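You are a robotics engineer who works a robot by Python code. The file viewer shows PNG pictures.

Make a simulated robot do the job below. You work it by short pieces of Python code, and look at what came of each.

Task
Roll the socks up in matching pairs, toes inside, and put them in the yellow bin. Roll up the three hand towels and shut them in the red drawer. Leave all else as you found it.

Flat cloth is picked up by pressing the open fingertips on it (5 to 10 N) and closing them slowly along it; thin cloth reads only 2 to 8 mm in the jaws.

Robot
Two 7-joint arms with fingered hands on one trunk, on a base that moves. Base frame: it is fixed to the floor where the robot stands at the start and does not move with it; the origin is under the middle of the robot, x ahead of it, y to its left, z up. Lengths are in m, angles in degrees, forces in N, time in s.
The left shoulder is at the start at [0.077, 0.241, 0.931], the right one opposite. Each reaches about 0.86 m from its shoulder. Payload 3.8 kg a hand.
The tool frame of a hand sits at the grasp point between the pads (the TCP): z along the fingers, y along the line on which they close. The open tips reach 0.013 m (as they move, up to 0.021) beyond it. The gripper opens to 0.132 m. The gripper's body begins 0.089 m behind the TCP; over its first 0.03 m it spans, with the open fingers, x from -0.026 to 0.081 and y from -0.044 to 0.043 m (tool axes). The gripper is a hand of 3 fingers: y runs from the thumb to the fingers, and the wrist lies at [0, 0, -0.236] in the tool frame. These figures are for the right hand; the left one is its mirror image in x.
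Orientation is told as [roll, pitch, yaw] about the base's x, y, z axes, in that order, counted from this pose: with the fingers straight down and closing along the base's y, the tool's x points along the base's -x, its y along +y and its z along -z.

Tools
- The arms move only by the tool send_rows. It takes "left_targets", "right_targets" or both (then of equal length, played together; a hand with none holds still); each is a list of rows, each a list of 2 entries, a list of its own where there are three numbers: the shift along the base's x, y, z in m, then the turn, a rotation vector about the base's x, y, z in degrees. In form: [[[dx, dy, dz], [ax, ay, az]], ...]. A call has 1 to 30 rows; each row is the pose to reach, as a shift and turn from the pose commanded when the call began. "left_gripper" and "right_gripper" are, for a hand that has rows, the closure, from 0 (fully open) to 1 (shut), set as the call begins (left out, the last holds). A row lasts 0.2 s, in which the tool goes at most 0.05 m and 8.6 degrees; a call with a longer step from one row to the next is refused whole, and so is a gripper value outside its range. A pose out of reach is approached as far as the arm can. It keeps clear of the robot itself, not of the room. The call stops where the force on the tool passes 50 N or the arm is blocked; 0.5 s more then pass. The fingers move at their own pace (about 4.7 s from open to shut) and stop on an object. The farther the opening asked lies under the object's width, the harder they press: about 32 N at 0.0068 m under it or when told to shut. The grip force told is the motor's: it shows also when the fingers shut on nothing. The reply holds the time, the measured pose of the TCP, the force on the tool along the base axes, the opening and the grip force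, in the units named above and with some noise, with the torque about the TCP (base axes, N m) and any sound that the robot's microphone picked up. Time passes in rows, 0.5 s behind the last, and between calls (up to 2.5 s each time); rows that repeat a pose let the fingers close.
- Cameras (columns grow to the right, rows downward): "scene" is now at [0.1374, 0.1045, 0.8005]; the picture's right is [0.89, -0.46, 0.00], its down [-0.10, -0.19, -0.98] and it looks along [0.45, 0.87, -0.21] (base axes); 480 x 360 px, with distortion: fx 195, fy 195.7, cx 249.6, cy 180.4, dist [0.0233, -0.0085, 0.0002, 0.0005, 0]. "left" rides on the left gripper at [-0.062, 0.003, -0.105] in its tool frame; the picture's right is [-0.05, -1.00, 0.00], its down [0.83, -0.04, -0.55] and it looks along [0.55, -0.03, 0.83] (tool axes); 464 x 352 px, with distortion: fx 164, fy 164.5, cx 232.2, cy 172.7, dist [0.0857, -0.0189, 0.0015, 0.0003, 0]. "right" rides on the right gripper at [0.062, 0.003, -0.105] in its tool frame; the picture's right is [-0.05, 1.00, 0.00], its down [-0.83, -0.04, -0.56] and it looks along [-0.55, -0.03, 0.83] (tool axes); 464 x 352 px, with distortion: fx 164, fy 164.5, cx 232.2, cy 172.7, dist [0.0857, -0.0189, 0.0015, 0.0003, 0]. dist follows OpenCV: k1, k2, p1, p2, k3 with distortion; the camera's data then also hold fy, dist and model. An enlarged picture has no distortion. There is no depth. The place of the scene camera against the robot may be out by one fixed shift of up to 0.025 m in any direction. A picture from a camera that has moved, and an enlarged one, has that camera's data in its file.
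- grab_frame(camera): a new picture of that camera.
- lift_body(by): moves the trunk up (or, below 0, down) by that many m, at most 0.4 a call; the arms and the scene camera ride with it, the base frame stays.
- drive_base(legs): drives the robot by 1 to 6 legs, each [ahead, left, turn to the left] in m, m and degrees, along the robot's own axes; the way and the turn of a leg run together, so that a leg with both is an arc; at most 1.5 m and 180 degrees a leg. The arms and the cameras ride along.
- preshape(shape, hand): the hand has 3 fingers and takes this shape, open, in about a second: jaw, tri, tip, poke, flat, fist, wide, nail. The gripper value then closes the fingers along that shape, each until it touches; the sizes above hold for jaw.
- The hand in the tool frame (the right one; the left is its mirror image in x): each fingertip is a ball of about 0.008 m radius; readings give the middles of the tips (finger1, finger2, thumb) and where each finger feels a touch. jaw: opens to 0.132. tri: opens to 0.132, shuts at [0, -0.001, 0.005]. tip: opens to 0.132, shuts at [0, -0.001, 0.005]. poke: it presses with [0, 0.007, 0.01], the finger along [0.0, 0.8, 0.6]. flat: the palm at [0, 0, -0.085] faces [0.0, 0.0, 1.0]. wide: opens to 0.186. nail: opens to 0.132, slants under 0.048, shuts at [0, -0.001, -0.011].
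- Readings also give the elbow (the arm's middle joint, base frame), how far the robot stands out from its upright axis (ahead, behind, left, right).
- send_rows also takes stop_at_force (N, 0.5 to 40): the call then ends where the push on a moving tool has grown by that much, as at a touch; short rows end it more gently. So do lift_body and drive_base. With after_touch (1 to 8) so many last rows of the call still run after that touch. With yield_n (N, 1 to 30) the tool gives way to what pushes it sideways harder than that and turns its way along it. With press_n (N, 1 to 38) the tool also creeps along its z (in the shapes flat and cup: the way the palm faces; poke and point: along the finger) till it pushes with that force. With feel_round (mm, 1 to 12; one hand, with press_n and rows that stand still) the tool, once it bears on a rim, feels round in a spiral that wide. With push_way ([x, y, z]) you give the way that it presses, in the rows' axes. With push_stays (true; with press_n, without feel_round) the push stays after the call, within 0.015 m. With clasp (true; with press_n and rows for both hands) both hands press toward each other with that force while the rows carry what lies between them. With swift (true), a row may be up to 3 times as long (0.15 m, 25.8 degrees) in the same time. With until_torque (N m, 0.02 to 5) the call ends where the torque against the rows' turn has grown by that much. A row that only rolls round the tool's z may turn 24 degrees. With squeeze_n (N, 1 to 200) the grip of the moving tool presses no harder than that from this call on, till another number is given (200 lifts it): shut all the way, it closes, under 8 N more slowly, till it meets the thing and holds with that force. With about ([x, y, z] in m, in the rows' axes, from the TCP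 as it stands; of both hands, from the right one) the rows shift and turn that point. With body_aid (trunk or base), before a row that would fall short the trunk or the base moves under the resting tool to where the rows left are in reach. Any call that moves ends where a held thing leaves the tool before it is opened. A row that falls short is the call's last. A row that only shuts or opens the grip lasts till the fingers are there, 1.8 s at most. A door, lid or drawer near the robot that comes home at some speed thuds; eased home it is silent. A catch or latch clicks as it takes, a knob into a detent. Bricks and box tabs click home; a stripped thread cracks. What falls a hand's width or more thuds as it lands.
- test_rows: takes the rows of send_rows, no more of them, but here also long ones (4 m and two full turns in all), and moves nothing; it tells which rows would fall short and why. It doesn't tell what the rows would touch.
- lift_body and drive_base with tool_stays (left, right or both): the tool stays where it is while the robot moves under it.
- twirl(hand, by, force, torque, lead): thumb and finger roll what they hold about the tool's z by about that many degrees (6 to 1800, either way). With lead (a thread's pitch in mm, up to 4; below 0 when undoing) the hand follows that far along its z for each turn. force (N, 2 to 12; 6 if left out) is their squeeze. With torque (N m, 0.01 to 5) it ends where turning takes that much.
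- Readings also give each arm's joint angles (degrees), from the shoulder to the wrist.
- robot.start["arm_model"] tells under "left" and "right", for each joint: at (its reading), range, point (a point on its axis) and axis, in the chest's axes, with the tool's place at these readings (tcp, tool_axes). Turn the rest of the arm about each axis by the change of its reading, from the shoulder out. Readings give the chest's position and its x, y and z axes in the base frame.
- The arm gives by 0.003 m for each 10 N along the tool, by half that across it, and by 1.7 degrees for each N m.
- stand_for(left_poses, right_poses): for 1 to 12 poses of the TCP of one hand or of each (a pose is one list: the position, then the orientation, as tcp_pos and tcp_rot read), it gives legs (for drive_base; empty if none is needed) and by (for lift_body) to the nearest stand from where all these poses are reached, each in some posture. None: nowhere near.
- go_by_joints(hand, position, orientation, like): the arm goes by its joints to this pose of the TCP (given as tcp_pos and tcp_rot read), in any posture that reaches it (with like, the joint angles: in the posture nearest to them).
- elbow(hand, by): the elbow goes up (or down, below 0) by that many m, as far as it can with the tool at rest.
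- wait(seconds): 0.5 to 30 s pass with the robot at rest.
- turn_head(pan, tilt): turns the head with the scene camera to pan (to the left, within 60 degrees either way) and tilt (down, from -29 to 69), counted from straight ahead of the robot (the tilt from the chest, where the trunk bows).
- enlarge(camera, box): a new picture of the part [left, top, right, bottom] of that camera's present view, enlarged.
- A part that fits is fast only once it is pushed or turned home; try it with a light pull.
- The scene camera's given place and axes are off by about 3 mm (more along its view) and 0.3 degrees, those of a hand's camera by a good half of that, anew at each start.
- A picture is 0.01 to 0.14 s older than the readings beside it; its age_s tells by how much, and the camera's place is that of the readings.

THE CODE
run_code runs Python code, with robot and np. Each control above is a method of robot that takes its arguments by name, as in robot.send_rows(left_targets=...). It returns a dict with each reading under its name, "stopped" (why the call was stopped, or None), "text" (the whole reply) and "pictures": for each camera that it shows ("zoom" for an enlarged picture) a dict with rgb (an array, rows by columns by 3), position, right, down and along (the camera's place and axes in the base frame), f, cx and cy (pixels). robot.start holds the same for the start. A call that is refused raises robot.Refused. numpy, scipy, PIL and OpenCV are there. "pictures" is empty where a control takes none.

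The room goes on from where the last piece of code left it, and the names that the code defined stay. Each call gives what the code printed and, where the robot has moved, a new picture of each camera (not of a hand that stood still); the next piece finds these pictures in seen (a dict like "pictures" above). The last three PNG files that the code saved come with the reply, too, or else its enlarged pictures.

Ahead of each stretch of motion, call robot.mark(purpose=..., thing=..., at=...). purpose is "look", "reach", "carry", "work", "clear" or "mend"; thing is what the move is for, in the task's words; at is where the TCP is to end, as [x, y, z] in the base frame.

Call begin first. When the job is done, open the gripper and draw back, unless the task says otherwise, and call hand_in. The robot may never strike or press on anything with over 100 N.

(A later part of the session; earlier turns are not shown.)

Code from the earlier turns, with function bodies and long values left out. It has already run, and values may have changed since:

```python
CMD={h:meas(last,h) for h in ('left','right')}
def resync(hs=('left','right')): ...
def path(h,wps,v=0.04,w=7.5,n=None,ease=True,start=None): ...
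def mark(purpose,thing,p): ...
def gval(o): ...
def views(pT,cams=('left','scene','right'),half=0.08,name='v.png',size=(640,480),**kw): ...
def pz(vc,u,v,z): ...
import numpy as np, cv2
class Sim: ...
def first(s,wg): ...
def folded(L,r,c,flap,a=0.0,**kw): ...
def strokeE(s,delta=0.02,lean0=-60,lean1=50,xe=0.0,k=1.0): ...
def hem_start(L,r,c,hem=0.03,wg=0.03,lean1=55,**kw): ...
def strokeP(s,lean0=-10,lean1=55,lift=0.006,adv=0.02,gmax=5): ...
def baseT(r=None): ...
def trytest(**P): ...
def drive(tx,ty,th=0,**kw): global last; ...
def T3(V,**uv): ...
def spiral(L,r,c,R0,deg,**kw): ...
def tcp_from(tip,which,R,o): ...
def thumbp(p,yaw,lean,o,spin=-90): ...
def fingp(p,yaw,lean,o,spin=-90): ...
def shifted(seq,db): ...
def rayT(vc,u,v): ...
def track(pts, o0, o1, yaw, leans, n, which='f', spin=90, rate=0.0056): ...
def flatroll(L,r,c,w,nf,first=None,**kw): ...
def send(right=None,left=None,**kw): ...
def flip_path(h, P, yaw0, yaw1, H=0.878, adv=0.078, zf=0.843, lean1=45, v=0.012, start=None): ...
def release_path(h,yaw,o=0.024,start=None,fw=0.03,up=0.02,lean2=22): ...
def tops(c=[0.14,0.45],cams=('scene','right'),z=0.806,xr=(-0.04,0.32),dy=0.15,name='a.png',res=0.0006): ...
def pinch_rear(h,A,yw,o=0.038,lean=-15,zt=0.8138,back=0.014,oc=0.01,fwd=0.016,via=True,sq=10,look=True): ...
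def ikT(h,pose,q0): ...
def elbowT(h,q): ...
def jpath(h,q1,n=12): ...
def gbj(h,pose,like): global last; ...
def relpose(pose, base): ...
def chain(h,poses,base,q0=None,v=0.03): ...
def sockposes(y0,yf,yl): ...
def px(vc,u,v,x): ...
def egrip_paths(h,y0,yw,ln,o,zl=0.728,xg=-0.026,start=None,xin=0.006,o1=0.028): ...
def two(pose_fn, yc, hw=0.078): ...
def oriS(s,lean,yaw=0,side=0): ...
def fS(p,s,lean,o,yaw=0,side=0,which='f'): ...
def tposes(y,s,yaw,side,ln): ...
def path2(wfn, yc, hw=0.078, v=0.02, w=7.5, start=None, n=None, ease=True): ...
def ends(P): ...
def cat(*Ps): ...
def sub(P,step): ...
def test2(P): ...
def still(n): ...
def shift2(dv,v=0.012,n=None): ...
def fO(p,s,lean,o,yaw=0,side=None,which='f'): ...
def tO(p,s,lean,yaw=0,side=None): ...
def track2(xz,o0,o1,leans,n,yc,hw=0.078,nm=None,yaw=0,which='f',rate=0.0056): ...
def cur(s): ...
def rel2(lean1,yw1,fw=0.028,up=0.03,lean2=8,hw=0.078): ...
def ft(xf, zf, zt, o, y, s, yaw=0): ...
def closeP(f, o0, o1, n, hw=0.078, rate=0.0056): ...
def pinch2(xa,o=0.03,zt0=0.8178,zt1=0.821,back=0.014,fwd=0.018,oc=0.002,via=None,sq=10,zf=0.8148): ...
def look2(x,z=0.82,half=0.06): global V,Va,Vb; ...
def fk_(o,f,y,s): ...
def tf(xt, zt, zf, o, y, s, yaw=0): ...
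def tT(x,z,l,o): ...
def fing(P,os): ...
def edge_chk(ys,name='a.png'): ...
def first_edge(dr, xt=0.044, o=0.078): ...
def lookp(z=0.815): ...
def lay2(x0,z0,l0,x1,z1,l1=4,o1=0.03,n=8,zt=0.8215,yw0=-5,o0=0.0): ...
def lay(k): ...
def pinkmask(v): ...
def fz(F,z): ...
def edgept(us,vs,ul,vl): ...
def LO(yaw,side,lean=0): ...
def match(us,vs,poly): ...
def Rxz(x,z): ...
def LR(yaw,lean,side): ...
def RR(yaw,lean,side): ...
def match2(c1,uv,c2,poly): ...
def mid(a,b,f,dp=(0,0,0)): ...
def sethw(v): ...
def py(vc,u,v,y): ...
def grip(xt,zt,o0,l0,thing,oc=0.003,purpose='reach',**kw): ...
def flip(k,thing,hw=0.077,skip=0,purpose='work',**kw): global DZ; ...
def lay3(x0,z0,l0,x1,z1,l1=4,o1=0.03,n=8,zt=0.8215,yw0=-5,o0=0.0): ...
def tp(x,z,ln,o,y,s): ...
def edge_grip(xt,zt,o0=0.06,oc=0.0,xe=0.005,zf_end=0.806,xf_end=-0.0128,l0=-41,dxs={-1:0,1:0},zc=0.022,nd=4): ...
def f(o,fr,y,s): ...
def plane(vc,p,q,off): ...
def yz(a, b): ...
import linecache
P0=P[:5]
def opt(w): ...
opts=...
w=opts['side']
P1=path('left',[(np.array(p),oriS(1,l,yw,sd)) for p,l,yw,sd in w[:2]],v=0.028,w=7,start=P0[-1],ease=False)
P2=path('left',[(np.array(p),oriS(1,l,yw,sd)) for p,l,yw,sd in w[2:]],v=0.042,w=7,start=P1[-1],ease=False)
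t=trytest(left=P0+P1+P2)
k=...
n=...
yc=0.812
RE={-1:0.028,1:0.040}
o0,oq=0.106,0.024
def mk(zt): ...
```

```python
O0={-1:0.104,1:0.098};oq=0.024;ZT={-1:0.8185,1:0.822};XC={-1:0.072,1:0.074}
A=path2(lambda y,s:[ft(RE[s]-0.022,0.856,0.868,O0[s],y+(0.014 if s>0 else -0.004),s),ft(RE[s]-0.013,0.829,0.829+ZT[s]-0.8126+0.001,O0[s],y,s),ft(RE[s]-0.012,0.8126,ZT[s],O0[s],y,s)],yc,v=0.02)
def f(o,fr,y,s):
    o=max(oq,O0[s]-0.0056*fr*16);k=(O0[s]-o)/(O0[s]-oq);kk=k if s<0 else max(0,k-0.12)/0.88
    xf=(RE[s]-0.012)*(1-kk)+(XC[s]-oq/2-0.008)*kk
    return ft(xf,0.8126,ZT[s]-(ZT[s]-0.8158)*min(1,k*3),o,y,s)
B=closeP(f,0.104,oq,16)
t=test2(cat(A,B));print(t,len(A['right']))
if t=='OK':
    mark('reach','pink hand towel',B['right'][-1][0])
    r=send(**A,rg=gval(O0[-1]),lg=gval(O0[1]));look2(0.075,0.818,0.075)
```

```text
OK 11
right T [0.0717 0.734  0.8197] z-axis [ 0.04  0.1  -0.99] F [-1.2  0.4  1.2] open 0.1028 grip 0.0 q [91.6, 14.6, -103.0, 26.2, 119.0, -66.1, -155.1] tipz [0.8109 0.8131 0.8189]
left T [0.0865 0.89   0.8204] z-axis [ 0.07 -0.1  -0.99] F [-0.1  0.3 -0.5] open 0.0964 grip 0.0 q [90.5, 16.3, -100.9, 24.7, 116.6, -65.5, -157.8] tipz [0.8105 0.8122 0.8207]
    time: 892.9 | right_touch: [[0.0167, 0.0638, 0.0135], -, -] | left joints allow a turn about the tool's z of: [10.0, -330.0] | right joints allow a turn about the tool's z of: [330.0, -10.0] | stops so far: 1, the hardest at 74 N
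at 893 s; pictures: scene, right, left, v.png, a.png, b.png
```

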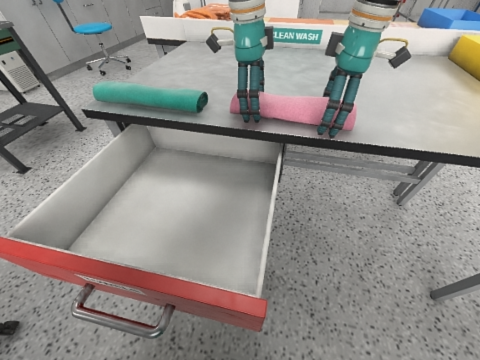

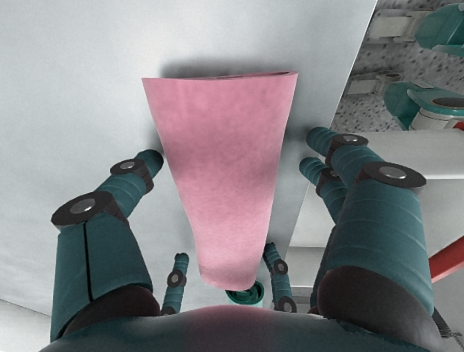

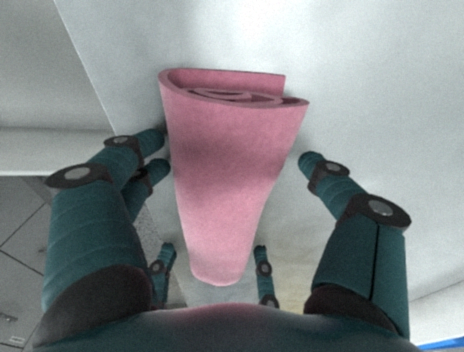

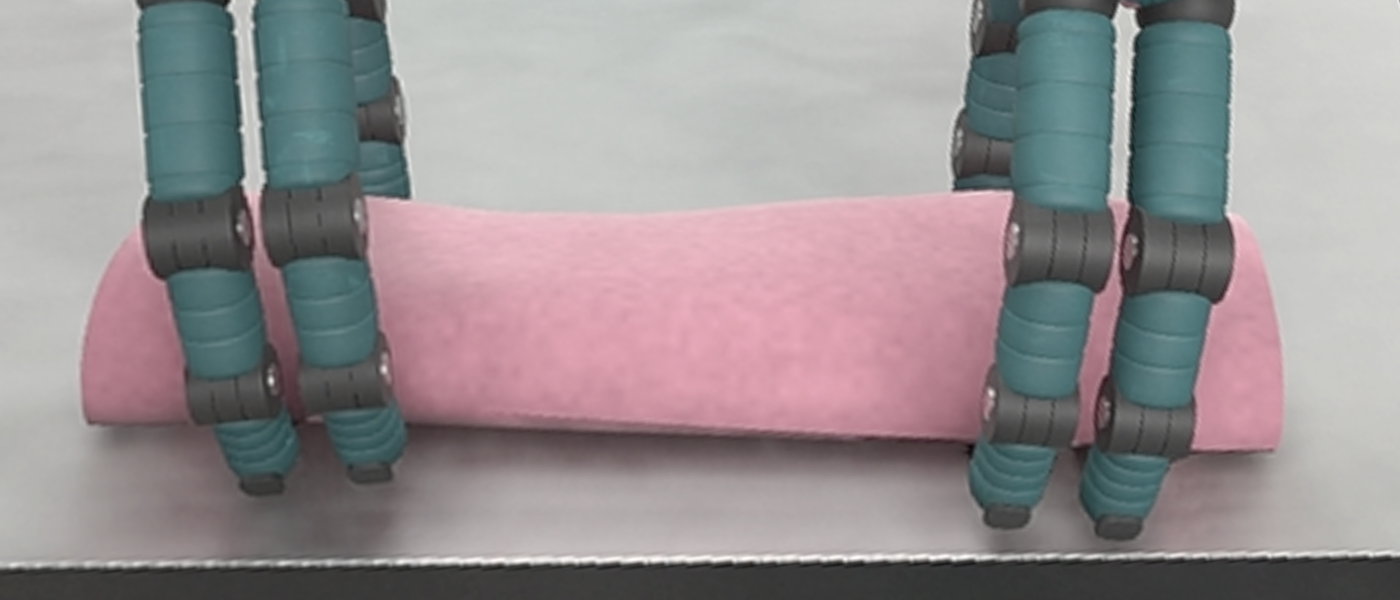

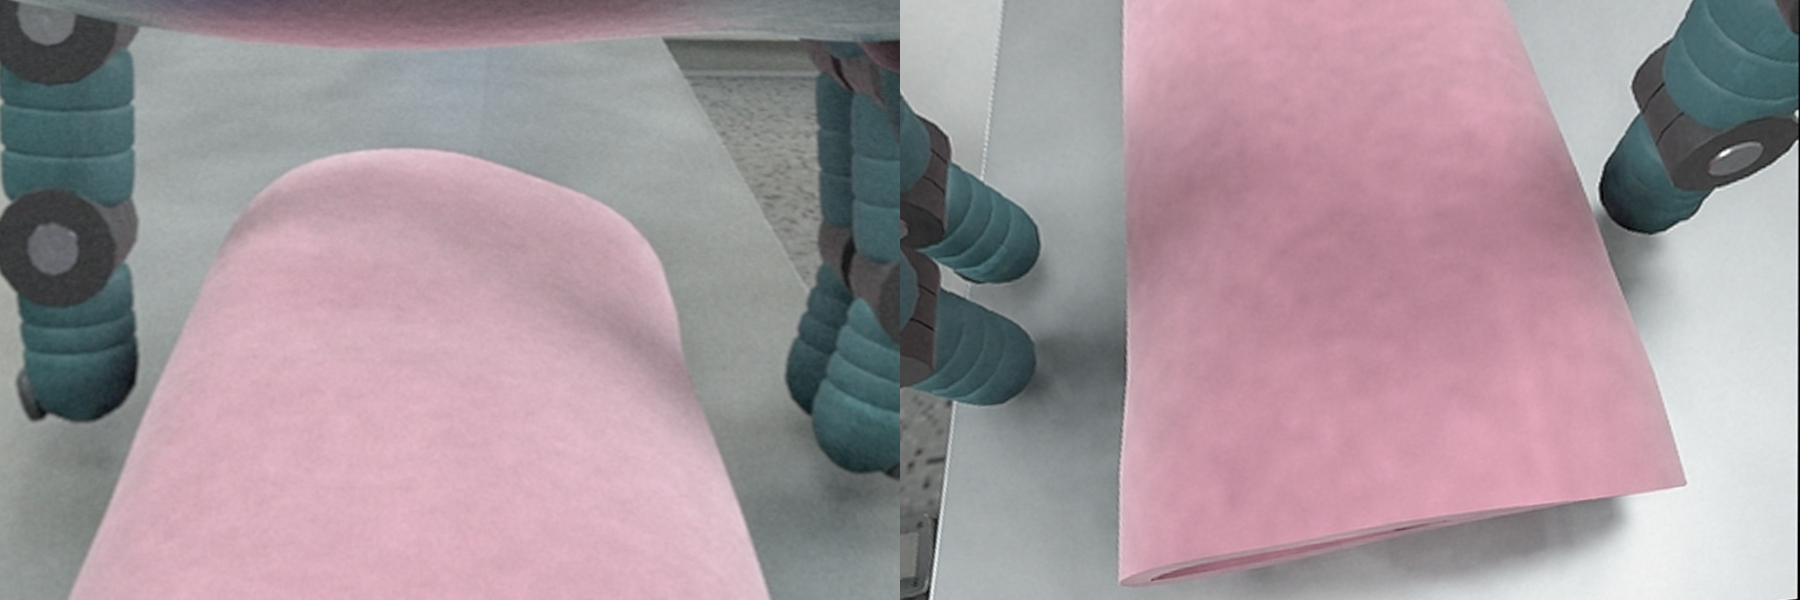

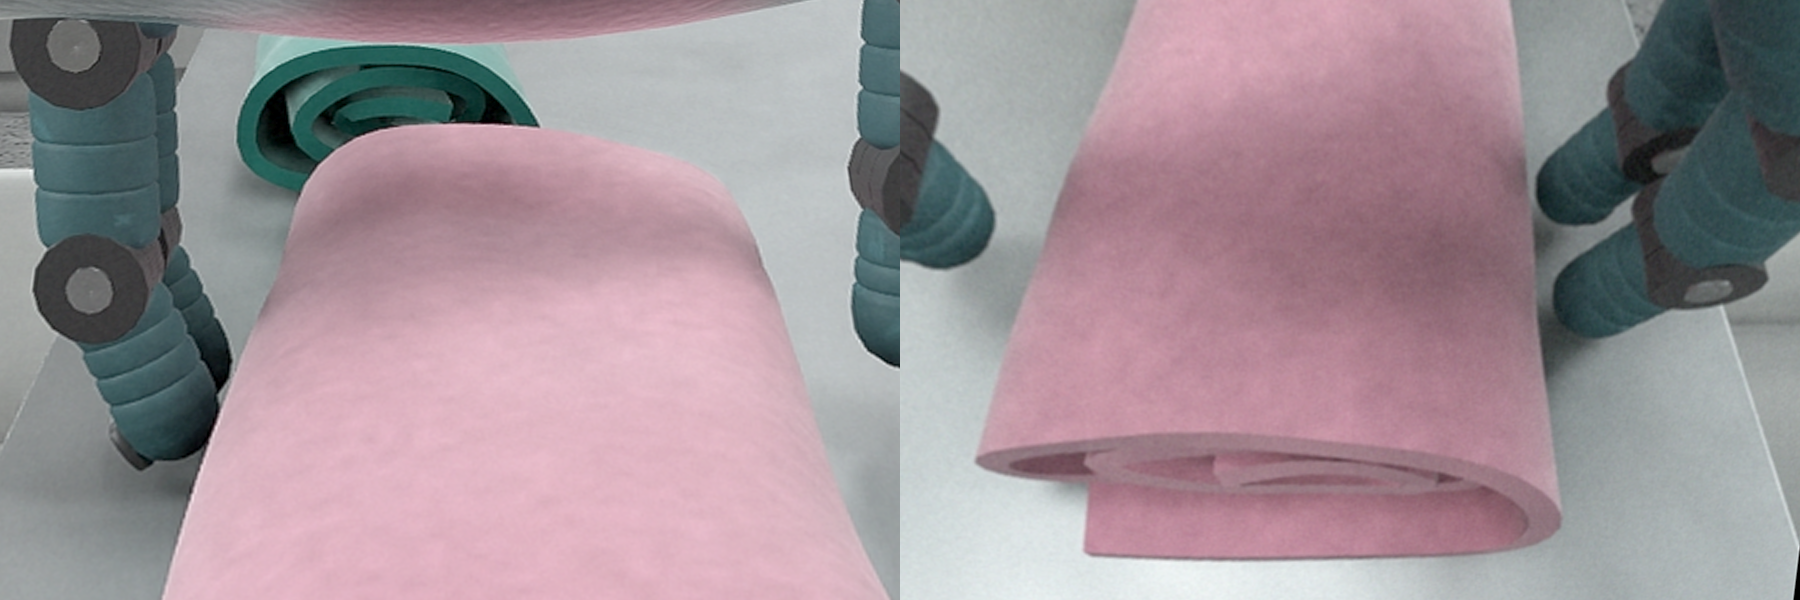

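```python
B['right']=[(p+[0,0,0.0012],R) for p,R in B['right']]
r=send(**B,rg=gval(oq),lg=gval(oq),squeeze_n=7);look2(0.075,0.825,0.075)
```

```text
right T [0.0676 0.7348 0.82  ] z-axis [ 0.05  0.11 -0.99] F [-1.5  1.3  1. ] open 0.02 grip 0.9 q [92.6, 17.4, -104.7, 32.7, 119.4, -63.3, -152.1] tipz [0.8126 0.8141 0.8167]
left T [0.0764 0.8902 0.8176] z-axis [ 0.06 -0.1  -0.99] F [ 0.  -0.2  1.8] open 0.0205 grip 0.8 q [90.6, 19.2, -100.7, 31.2, 115.2, -64.5, -154.3] tipz [0.8104 0.8132 0.8153]
    time: 896.6 | left_touch: [[-0.0158, 0.014, 0.0157], -, -] | left joints allow a turn about the tool's z of: [20.0, -330.0] | right joints allow a turn about the tool's z of: [330.0, -20.0] | stops so far: 1, the hardest at 74 N
at 897 s; pictures: scene, right, left, v.png, a.png, b.png
```

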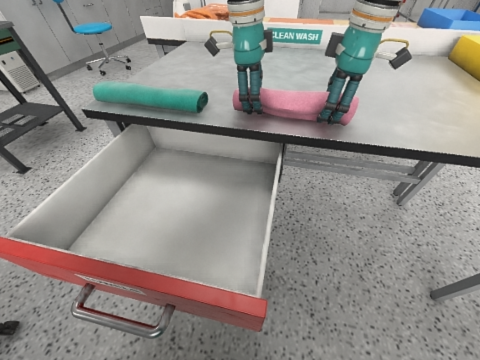

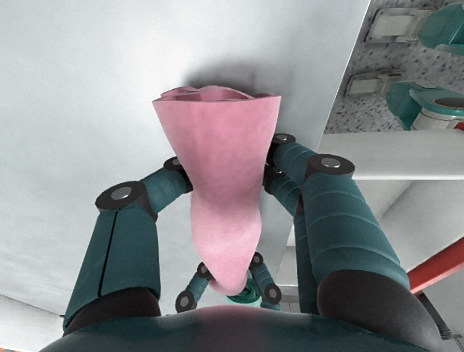

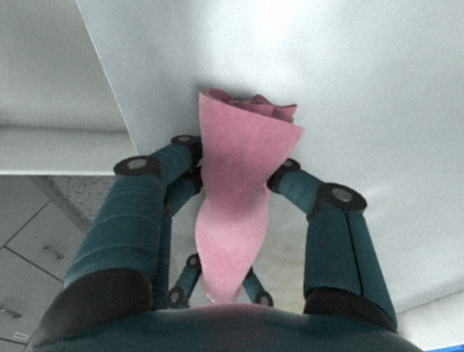

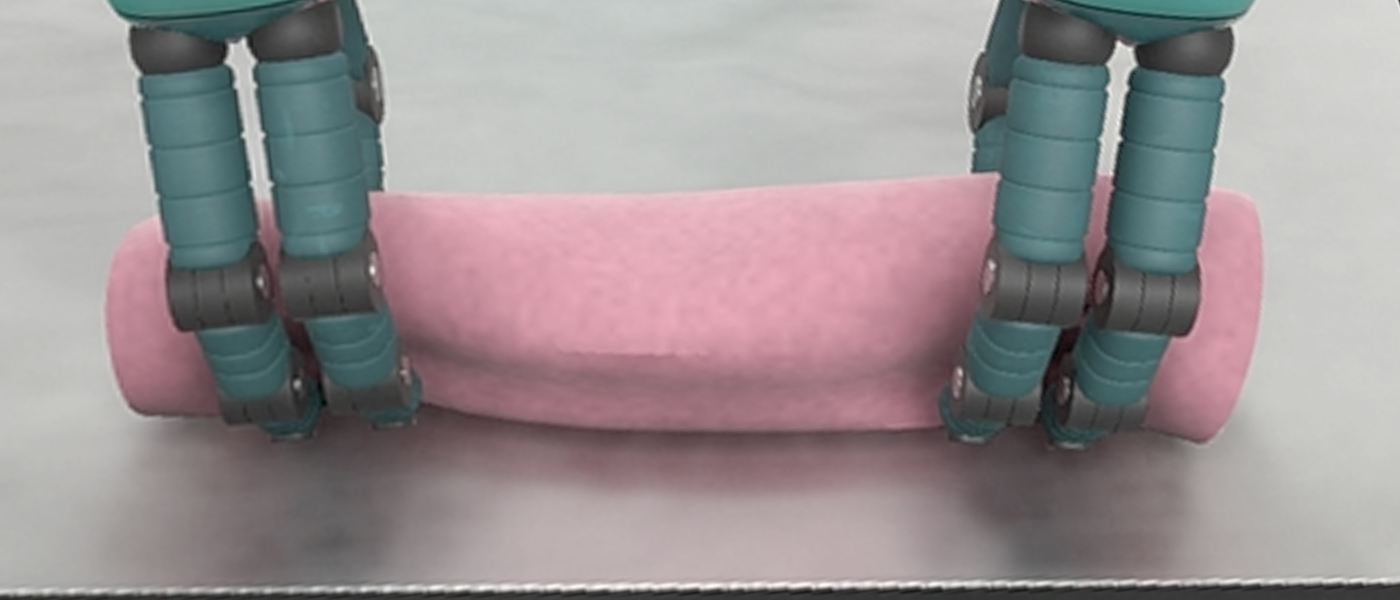

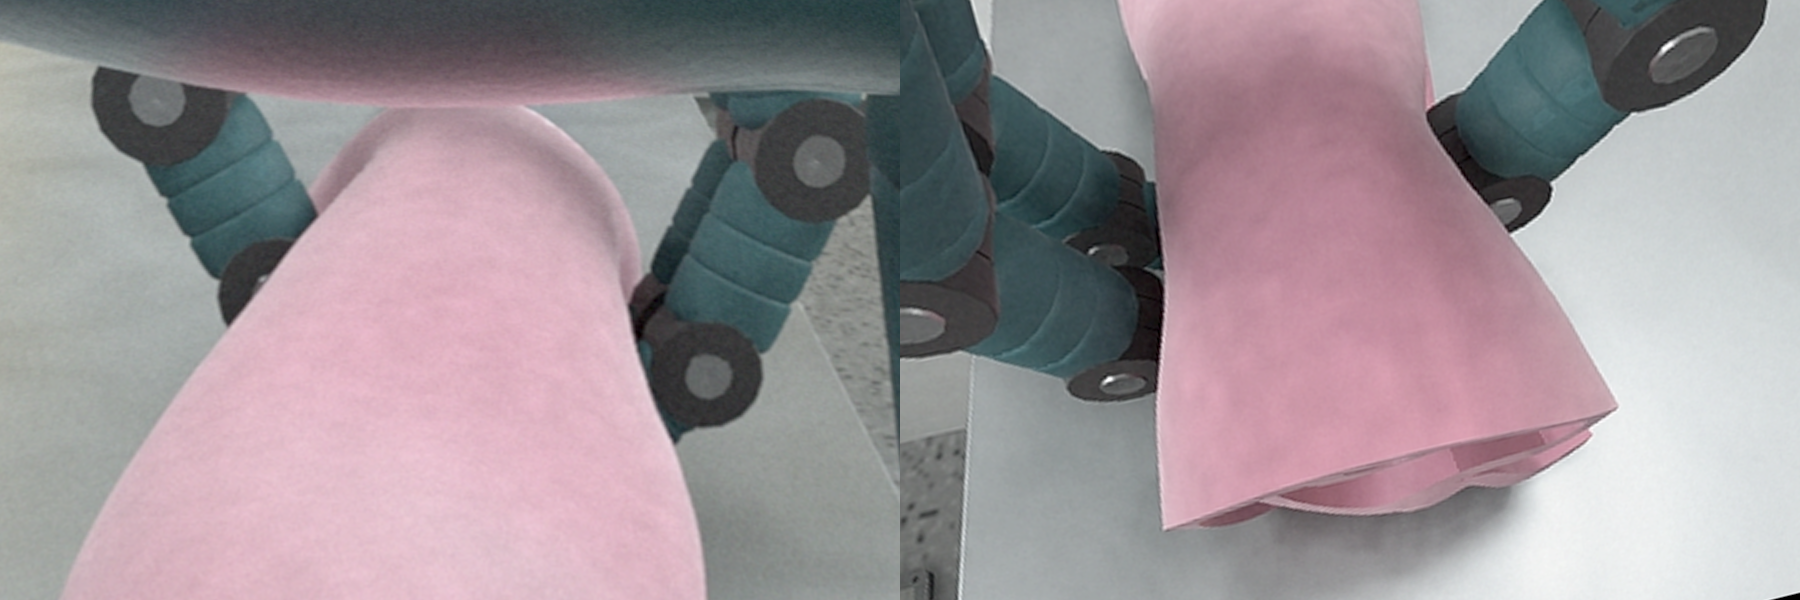

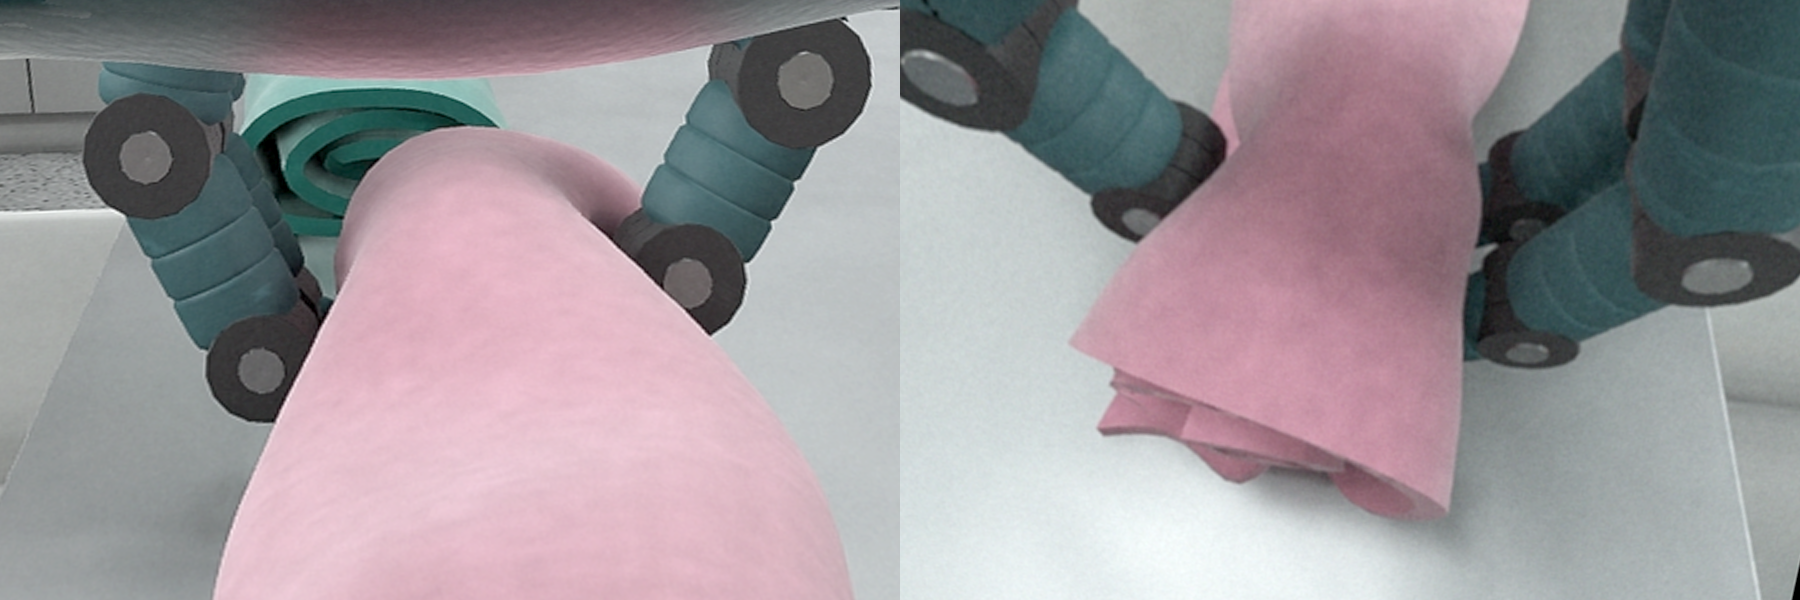

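```python
P=path2(lambda y,s:[tO([0.070,y,0.85],s,-4),tO([0.035,y,0.905],s,-4)],yc,v=0.016)
t=test2(P);print(t,len(P['right']))
if t=='OK':
    mark('carry','pink hand towel',[-0.23,0.935,0.68])
    r=send(**P);look2(0.035,0.895,0.075)
```

```text
OK 8
right T [0.0304 0.7346 0.9046] z-axis [ 0.07  0.1  -0.99] F [-1.4  0.9  0.5] open 0.0198 grip 0.9 q [105.3, 32.3, -107.9, 63.8, 117.9, -59.9, -136.1] tipz [0.8971 0.8999 0.9017]
left T [0.0379 0.8902 0.9028] z-axis [ 0.07 -0.1  -0.99] F [ 0.1  0.2 -1. ] open 0.02 grip 0.5 q [103.2, 35.0, -105.6, 63.5, 115.4, -61.4, -138.0] tipz [0.8939 0.8983 0.9005]
    time: 898.7 | left joints allow a turn about the tool's z of: [30.0, -330.0] | right joints allow a turn about the tool's z of: [330.0, -40.0] | stops so far: 1, the hardest at 74 N
at 900 s; pictures: scene, right, left, v.png, a.png, b.png
```

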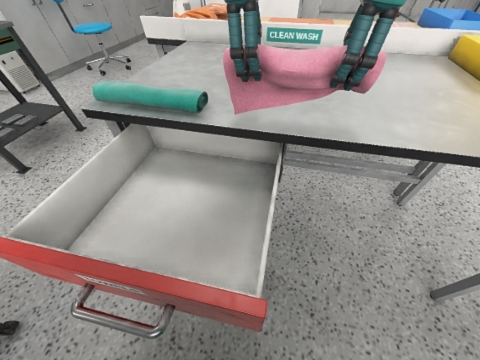

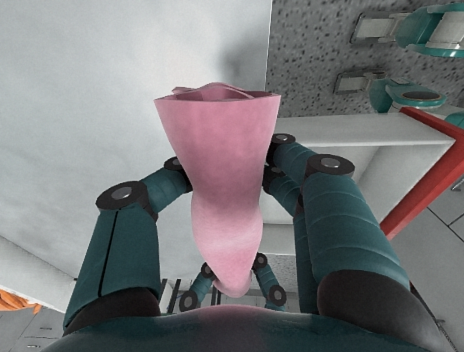

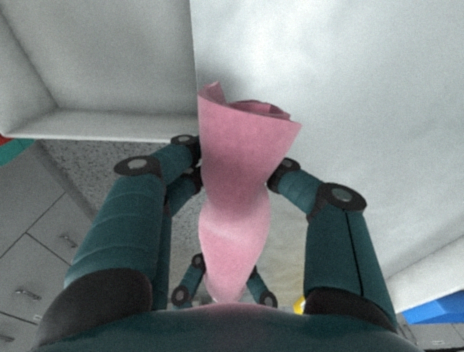

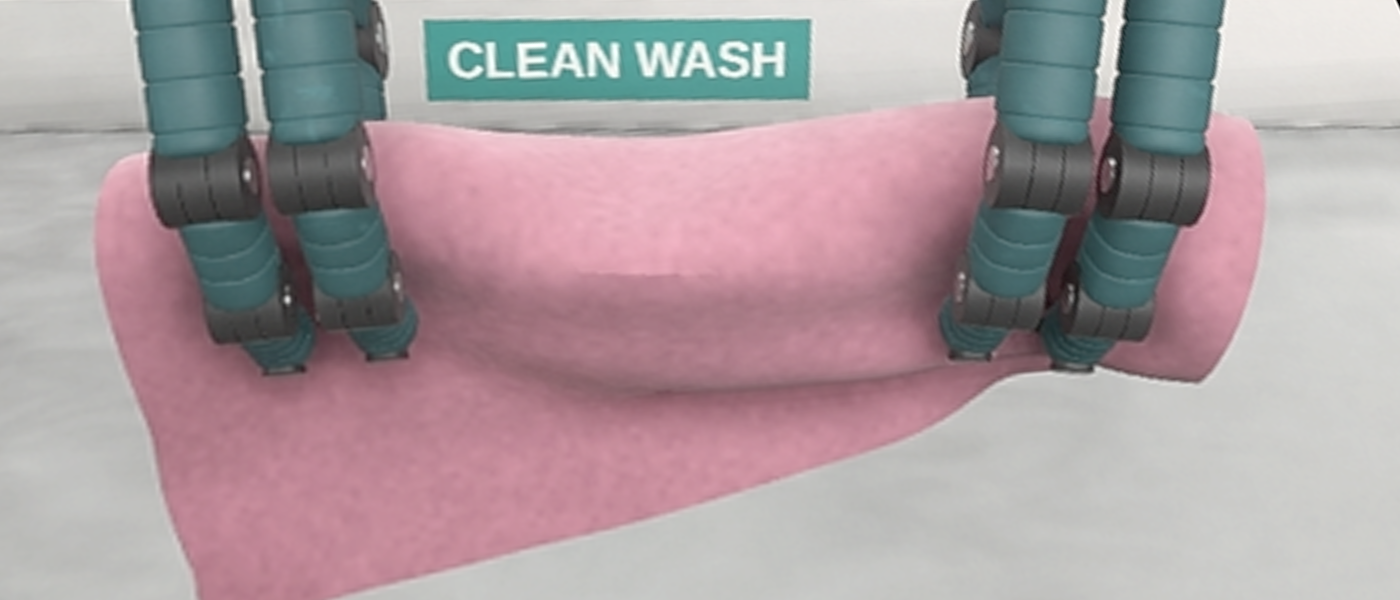

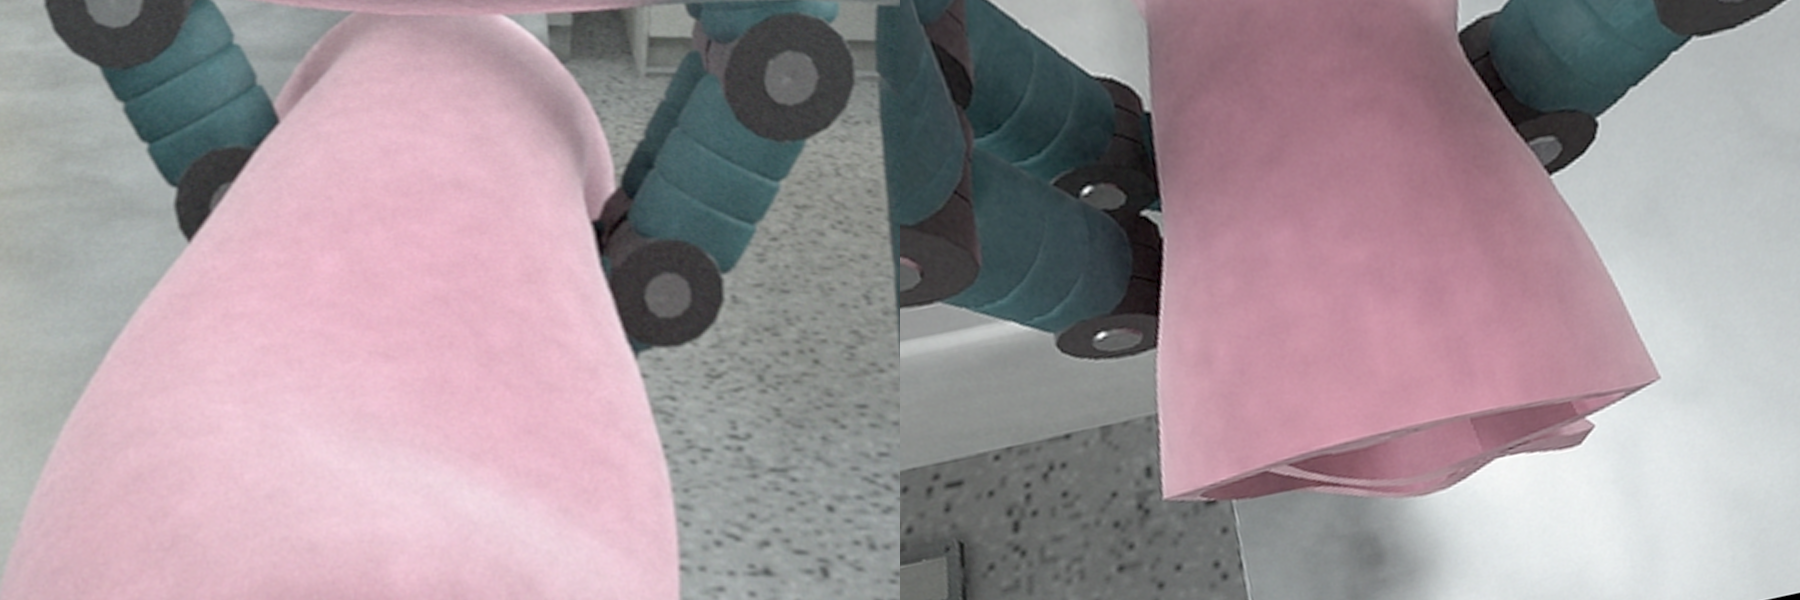

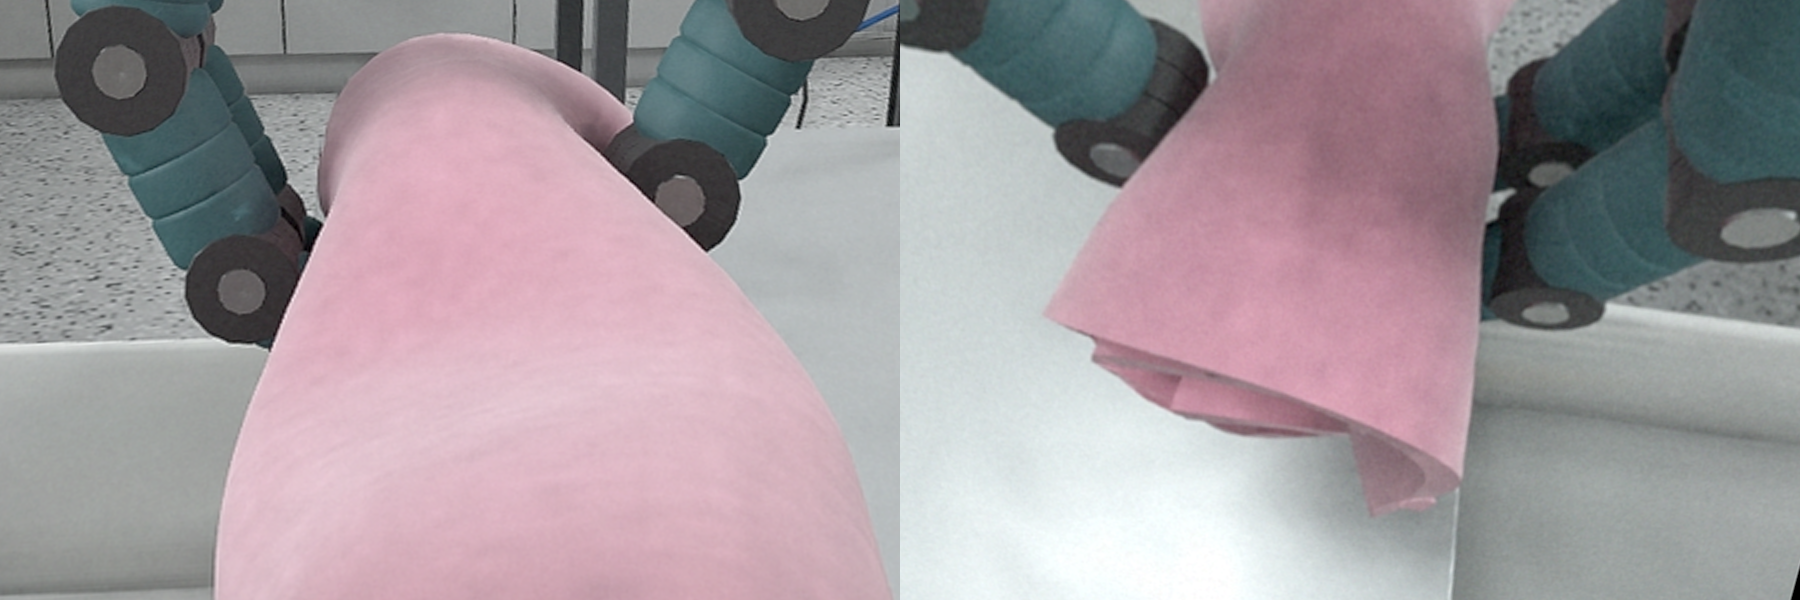

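```python
P=path2(lambda y,s:[tO([-0.04,y-0.003,0.908],s,-2),tO([-0.135,y-0.012,0.885],s,0)],yc,v=0.032)
t=test2(P);print(t,len(P['right']))
if t=='OK':
    r=send(**P,quiet=True)
    r=drive(-0.527,1.025)
    print(CMD['right'][0],CMD['left'][0],r['text'][:200])
    last=robot.turn_head(pan=0,tilt=56)
    V=views([-0.12,1.01,0.76],('scene',),half=0.28,name='v.png',size=(1200,1000))
```

```text
OK 7
base [-0.53   1.027  0.   ] 0.1 None
[-0.12256704  0.94931233  0.8845    ] [-0.11602868  1.10412453  0.8834    ] time: 904.9
left_tcp_pos: [0.114, 0.8238, 0.8834]
left_tcp_rot: [-0.3, 5.8, 107.9]
left_ft_force: [0.0, 0.4, -1.0]
left_torque: [-0.09, -0.02, -0.01]
left_opening: 0.0207
left_grip_force: 0.8
left_sha
at 906 s; pictures: scene, right, left, v.png
```

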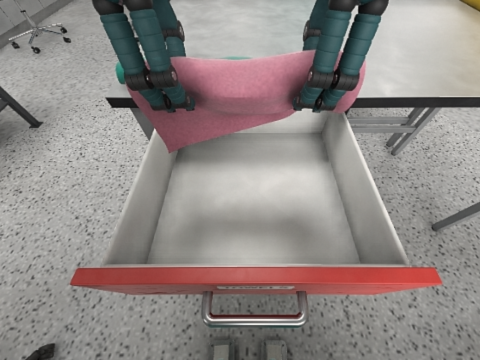

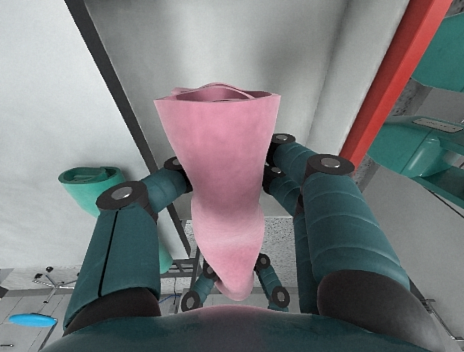

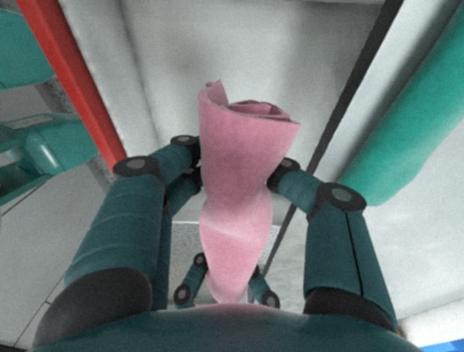

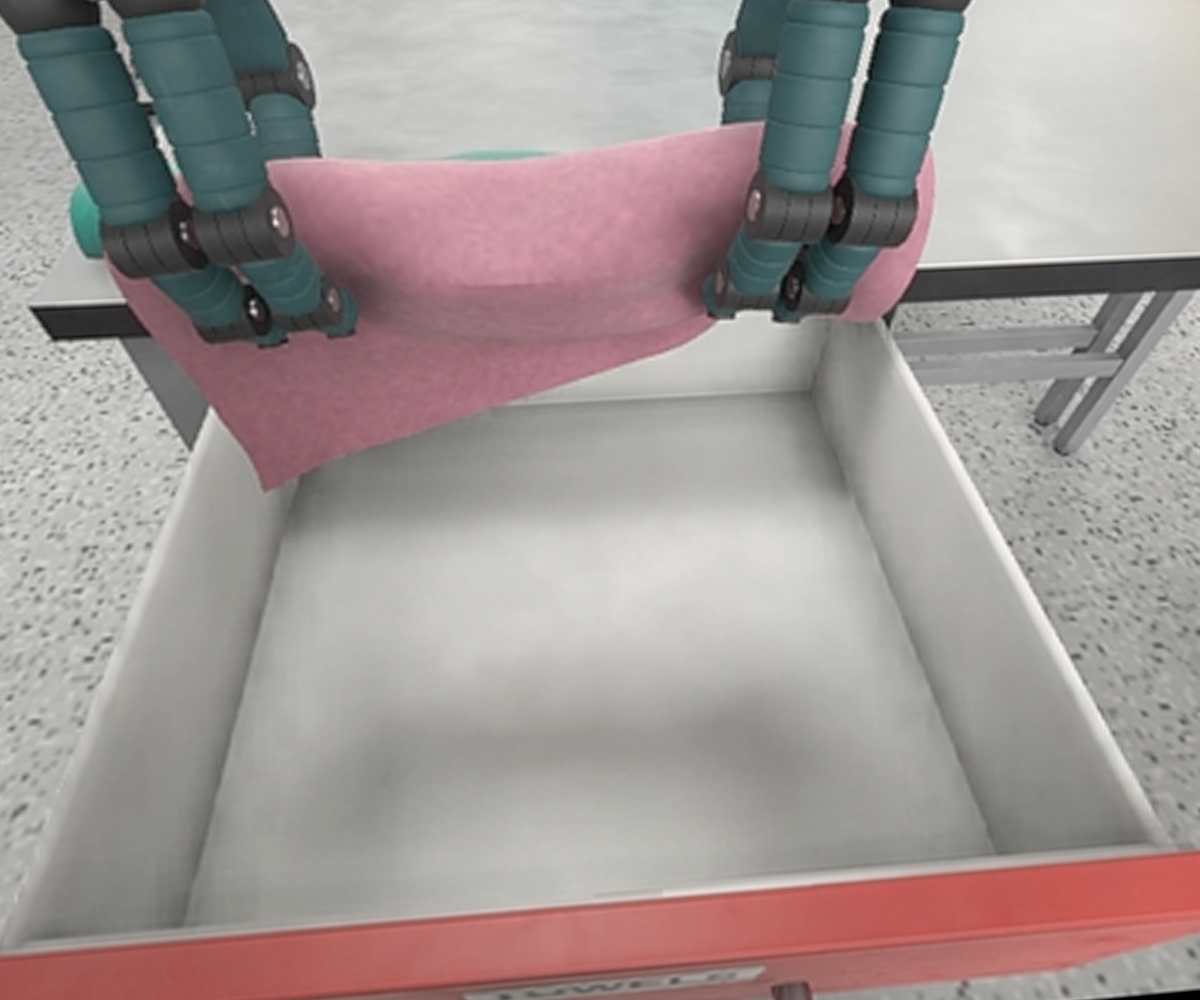

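```python
Va=views([-0.255,0.84,0.70],('right','scene','left'),half=0.10,name='a.png',size=(660,660))
Vb=views([-0.255,1.185,0.70],('right','scene','left'),half=0.10,name='b.png',size=(660,660))
print('tail corner',py(V['scene'],265,491,1.147),py(V['scene'],265,491,1.155))
for uv in ((812,392),(990,845),(187,920),(297,482)): print(uv,pz(V['scene'],*uv,0.65))
for uv in ((1150,845),(15,945),(600,900)): print(uv,pz(V['scene'],*uv,0.755))
```

```text
tail corner [-0.1356  1.147   0.7966] [-0.1225  1.155   0.782 ]
(812, 392) [0.0668 0.8335 0.65  ]
(990, 845) [-0.2554  0.8343  0.65  ]
(187, 920) [-0.2587  1.2058  0.65  ]
(297, 482) [0.0032 1.2079 0.65  ]
(1150, 845) [-0.2818  0.8353  0.755 ]
(15, 945) [-0.283   1.2058  0.755 ]
(600, 900) [-0.2843  1.0224  0.755 ]
at 906 s; pictures: a.png, b.png
```

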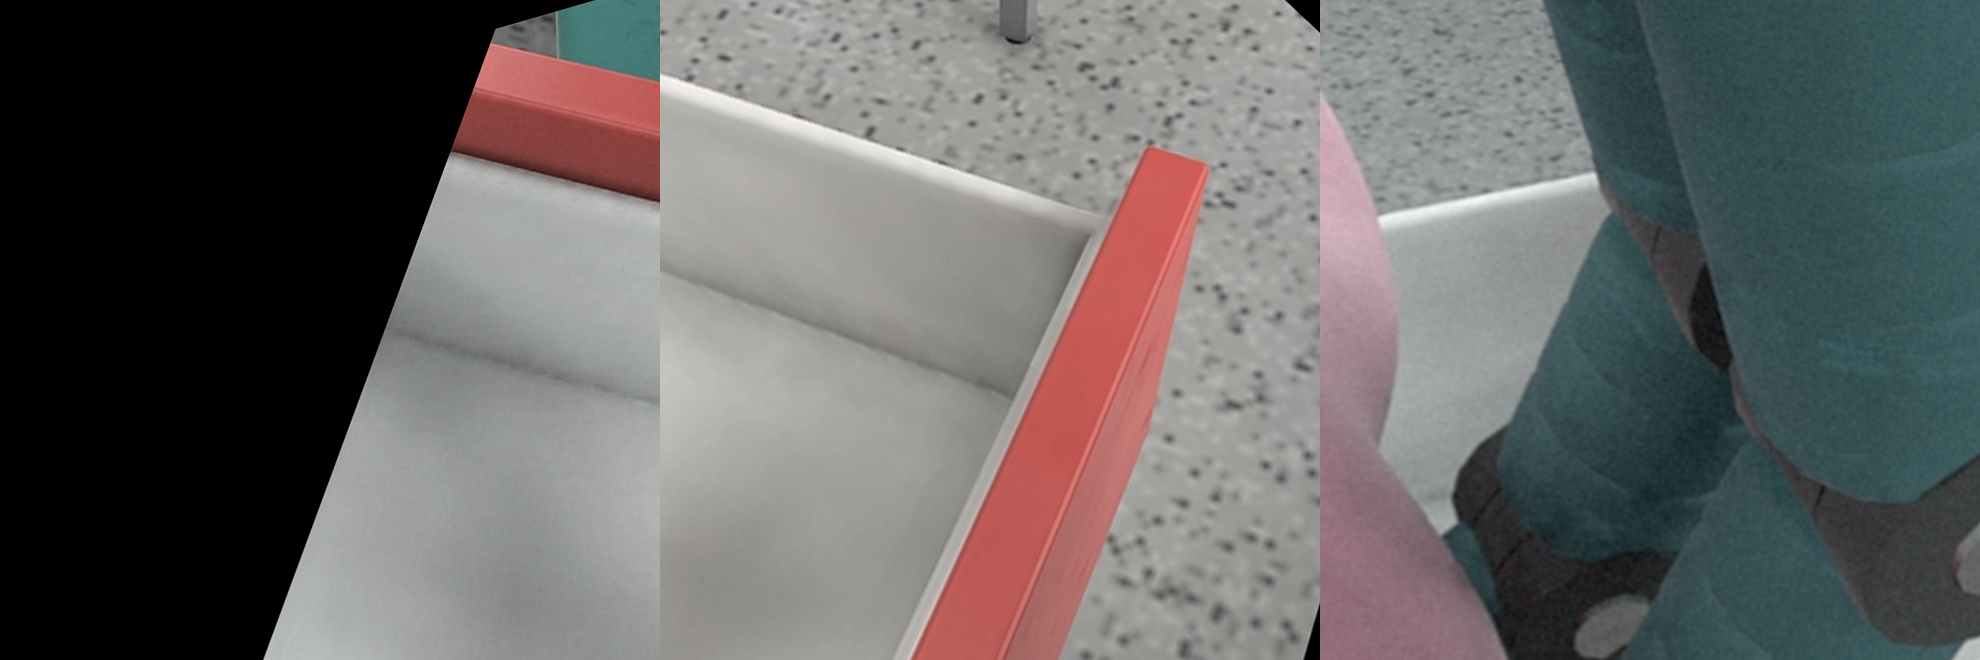

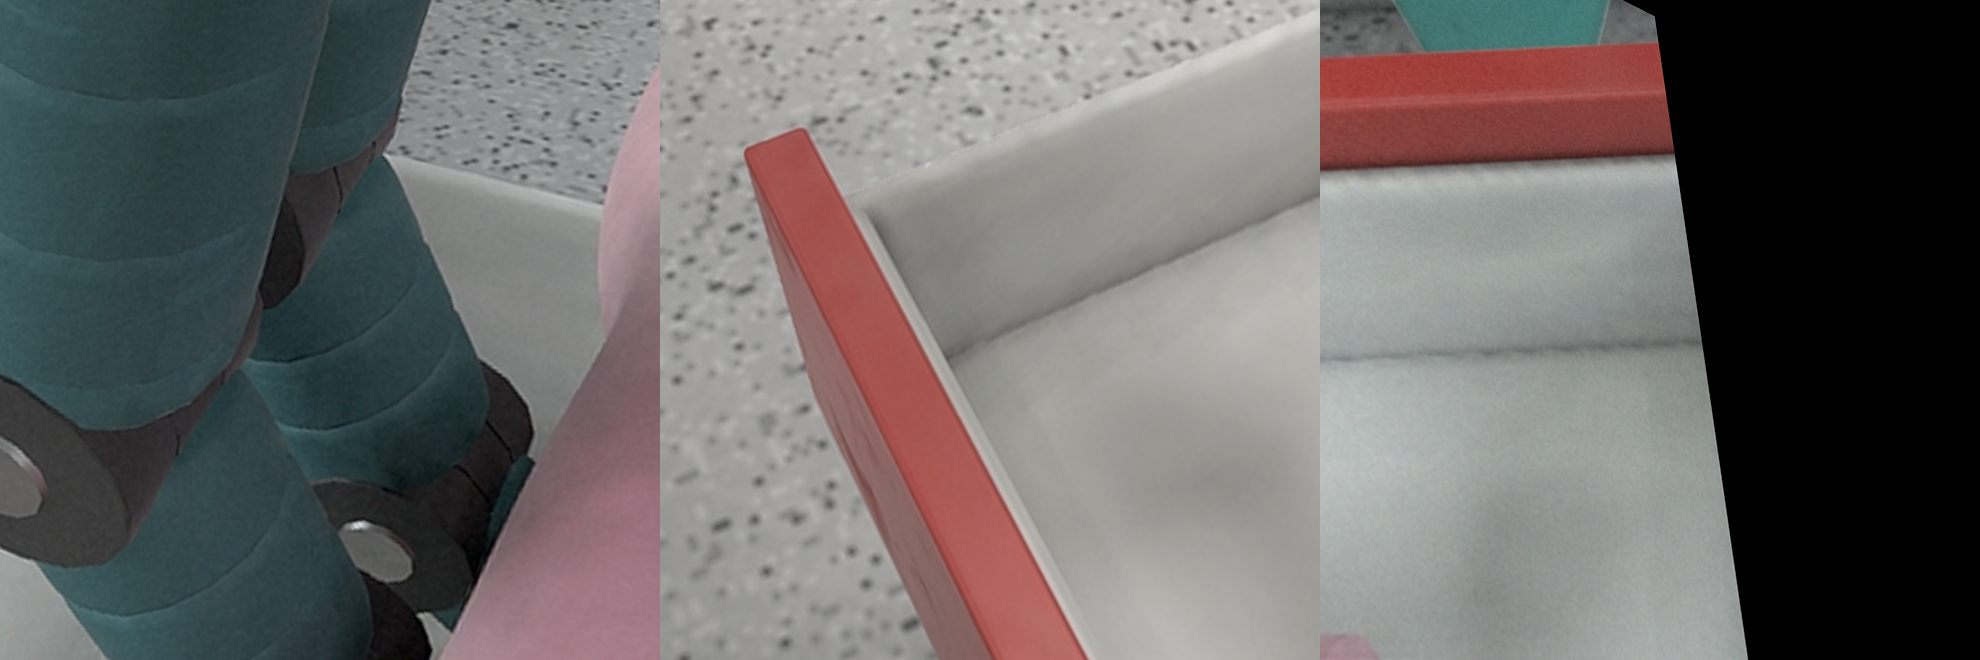

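```python
def xz(VV,a,b):
    R_=[]
    for c,u,v in (a,b):
        off=list(VV).index(c)*VV[c]['img'].shape[1]
        p=np.r_[pz(VV[c],u-off,v,0.8)[:2],0.8];q=np.r_[pz(VV[c],u-off,v,0.6)[:2],0.6];R_.append((p[[0,2]],(q-p)[[0,2]]))
    t=np.linalg.solve(np.c_[R_[0][1],-R_[1][1]],R_[1][0]-R_[0][0]);return (R_[0][0]+t[0]*R_[0][1]).round(4)
print('R panel inner top',xz(Va,('right',570,111),('scene',1067,320)),'outer top',xz(Va,('right',570,61),('scene',1120,335)),'wall top inner',xz(Va,('right',560,190),('scene',1040,330)))
print('L panel inner top',xz(Vb,('left',1500,98),('scene',910,330)),'outer top',xz(Vb,('left',1500,52),('scene',845,350)),'wall top inner',xz(Vb,('left',1500,176),('scene',930,322)))
for x in (-0.276,-0.28,-0.284): print(x,px(Va['right'],540,372,x),px(Vb['left'],1500-1320,351,x))
print('side walls (hand cams)',py(Vb['right'],500,182,1.205),py(Va['left'],1500-1320,192,0.835))
print(pz(Va['scene'],1088-660,238,0.755),pz(Vb['scene'],868-660,210,0.755))
```

```text
R panel inner top [-0.2901  0.7811] outer top [-0.3029  0.7837] wall top inner [-0.2814  0.7611]
L panel inner top [-0.2892  0.7699] outer top [-0.305   0.7691] wall top inner [-0.2799  0.7487]
-0.276 [-0.276       0.90691975  0.66533613] [-0.276       1.13233578  0.6450431 ]
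-0.28 [-0.28        0.90767605  0.65693277] [-0.28        1.1311806   0.63642241]
-0.284 [-0.284       0.90843235  0.64852941] [-0.284       1.13002543  0.62780172]
side walls (hand cams) [-0.2118  1.205   0.753 ] [-0.2126  0.835   0.7566]
[-0.2812  0.836   0.755 ] [-0.2815  1.2043  0.755 ]
at 906 s; pictures: none, as the robot has not moved
```

```python
yc=1.02;resync()
P=path2(lambda y,s:[tO([-0.128,y+0.003,0.80],s,0),tO([-0.137,y,0.742],s,2)],yc,v=0.03,ease=False,n=6)
Q=path2(lambda y,s:[tO([-0.16,y,0.713],s,5),tO([-0.195,y,0.689],s,12),tO([-0.229,y,0.672],s,20)],yc,v=0.014,start=ends(P))
t=test2(cat(P,Q));print(t,len(Q['right']));fing(Q['right'][-2:],[0.02]*2)
if t=='OK':
    r=send(**cat(P,Q))
    def lookd(x,z=0.67,half=0.08):
        global V,Va,Vb
        V=views([x,yc,z],('scene',),half=0.2,name='v.png',size=(1400,800))
        Va=views([x,yc-0.11,z],('left','right'),half=half,name='a.png',size=(900,600))
        Vb=views([x,yc+0.11,z],('right','left'),half=half,name='b.png',size=(900,600))
    lookd(-0.225)
```

```text
OK 10
[-0.246  0.944  0.676] [-0.21   0.943  0.665]
[-0.252  0.944  0.673] [-0.217  0.943  0.662]
right T [-0.2334  0.9429  0.6721] z-axis [-0.34  0.11 -0.93] F [-1.3  0.8  1. ] open 0.0198 grip 0.3 q [84.3, 30.4, -119.5, 90.2, 108.0, -40.9, -117.2] tipz [0.6706 0.6733 0.6601]
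left T [-0.2269  1.0968  0.67  ] z-axis [-0.34 -0.11 -0.93] F [ 0.3  0.7 -0.9] open 0.0207 grip 1.2 q [82.7, 29.0, -116.6, 87.3, 107.7, -43.5, -117.5] tipz [0.6688 0.6719 0.6588]
    time: 909.8 | left joints allow a turn about the tool's z of: [50.0, -320.0] | right joints allow a turn about the tool's z of: [320.0, -50.0] | stops so far: 1, the hardest at 74 N
at 910 s; pictures: scene, right, left, v.png, a.png, b.png
```

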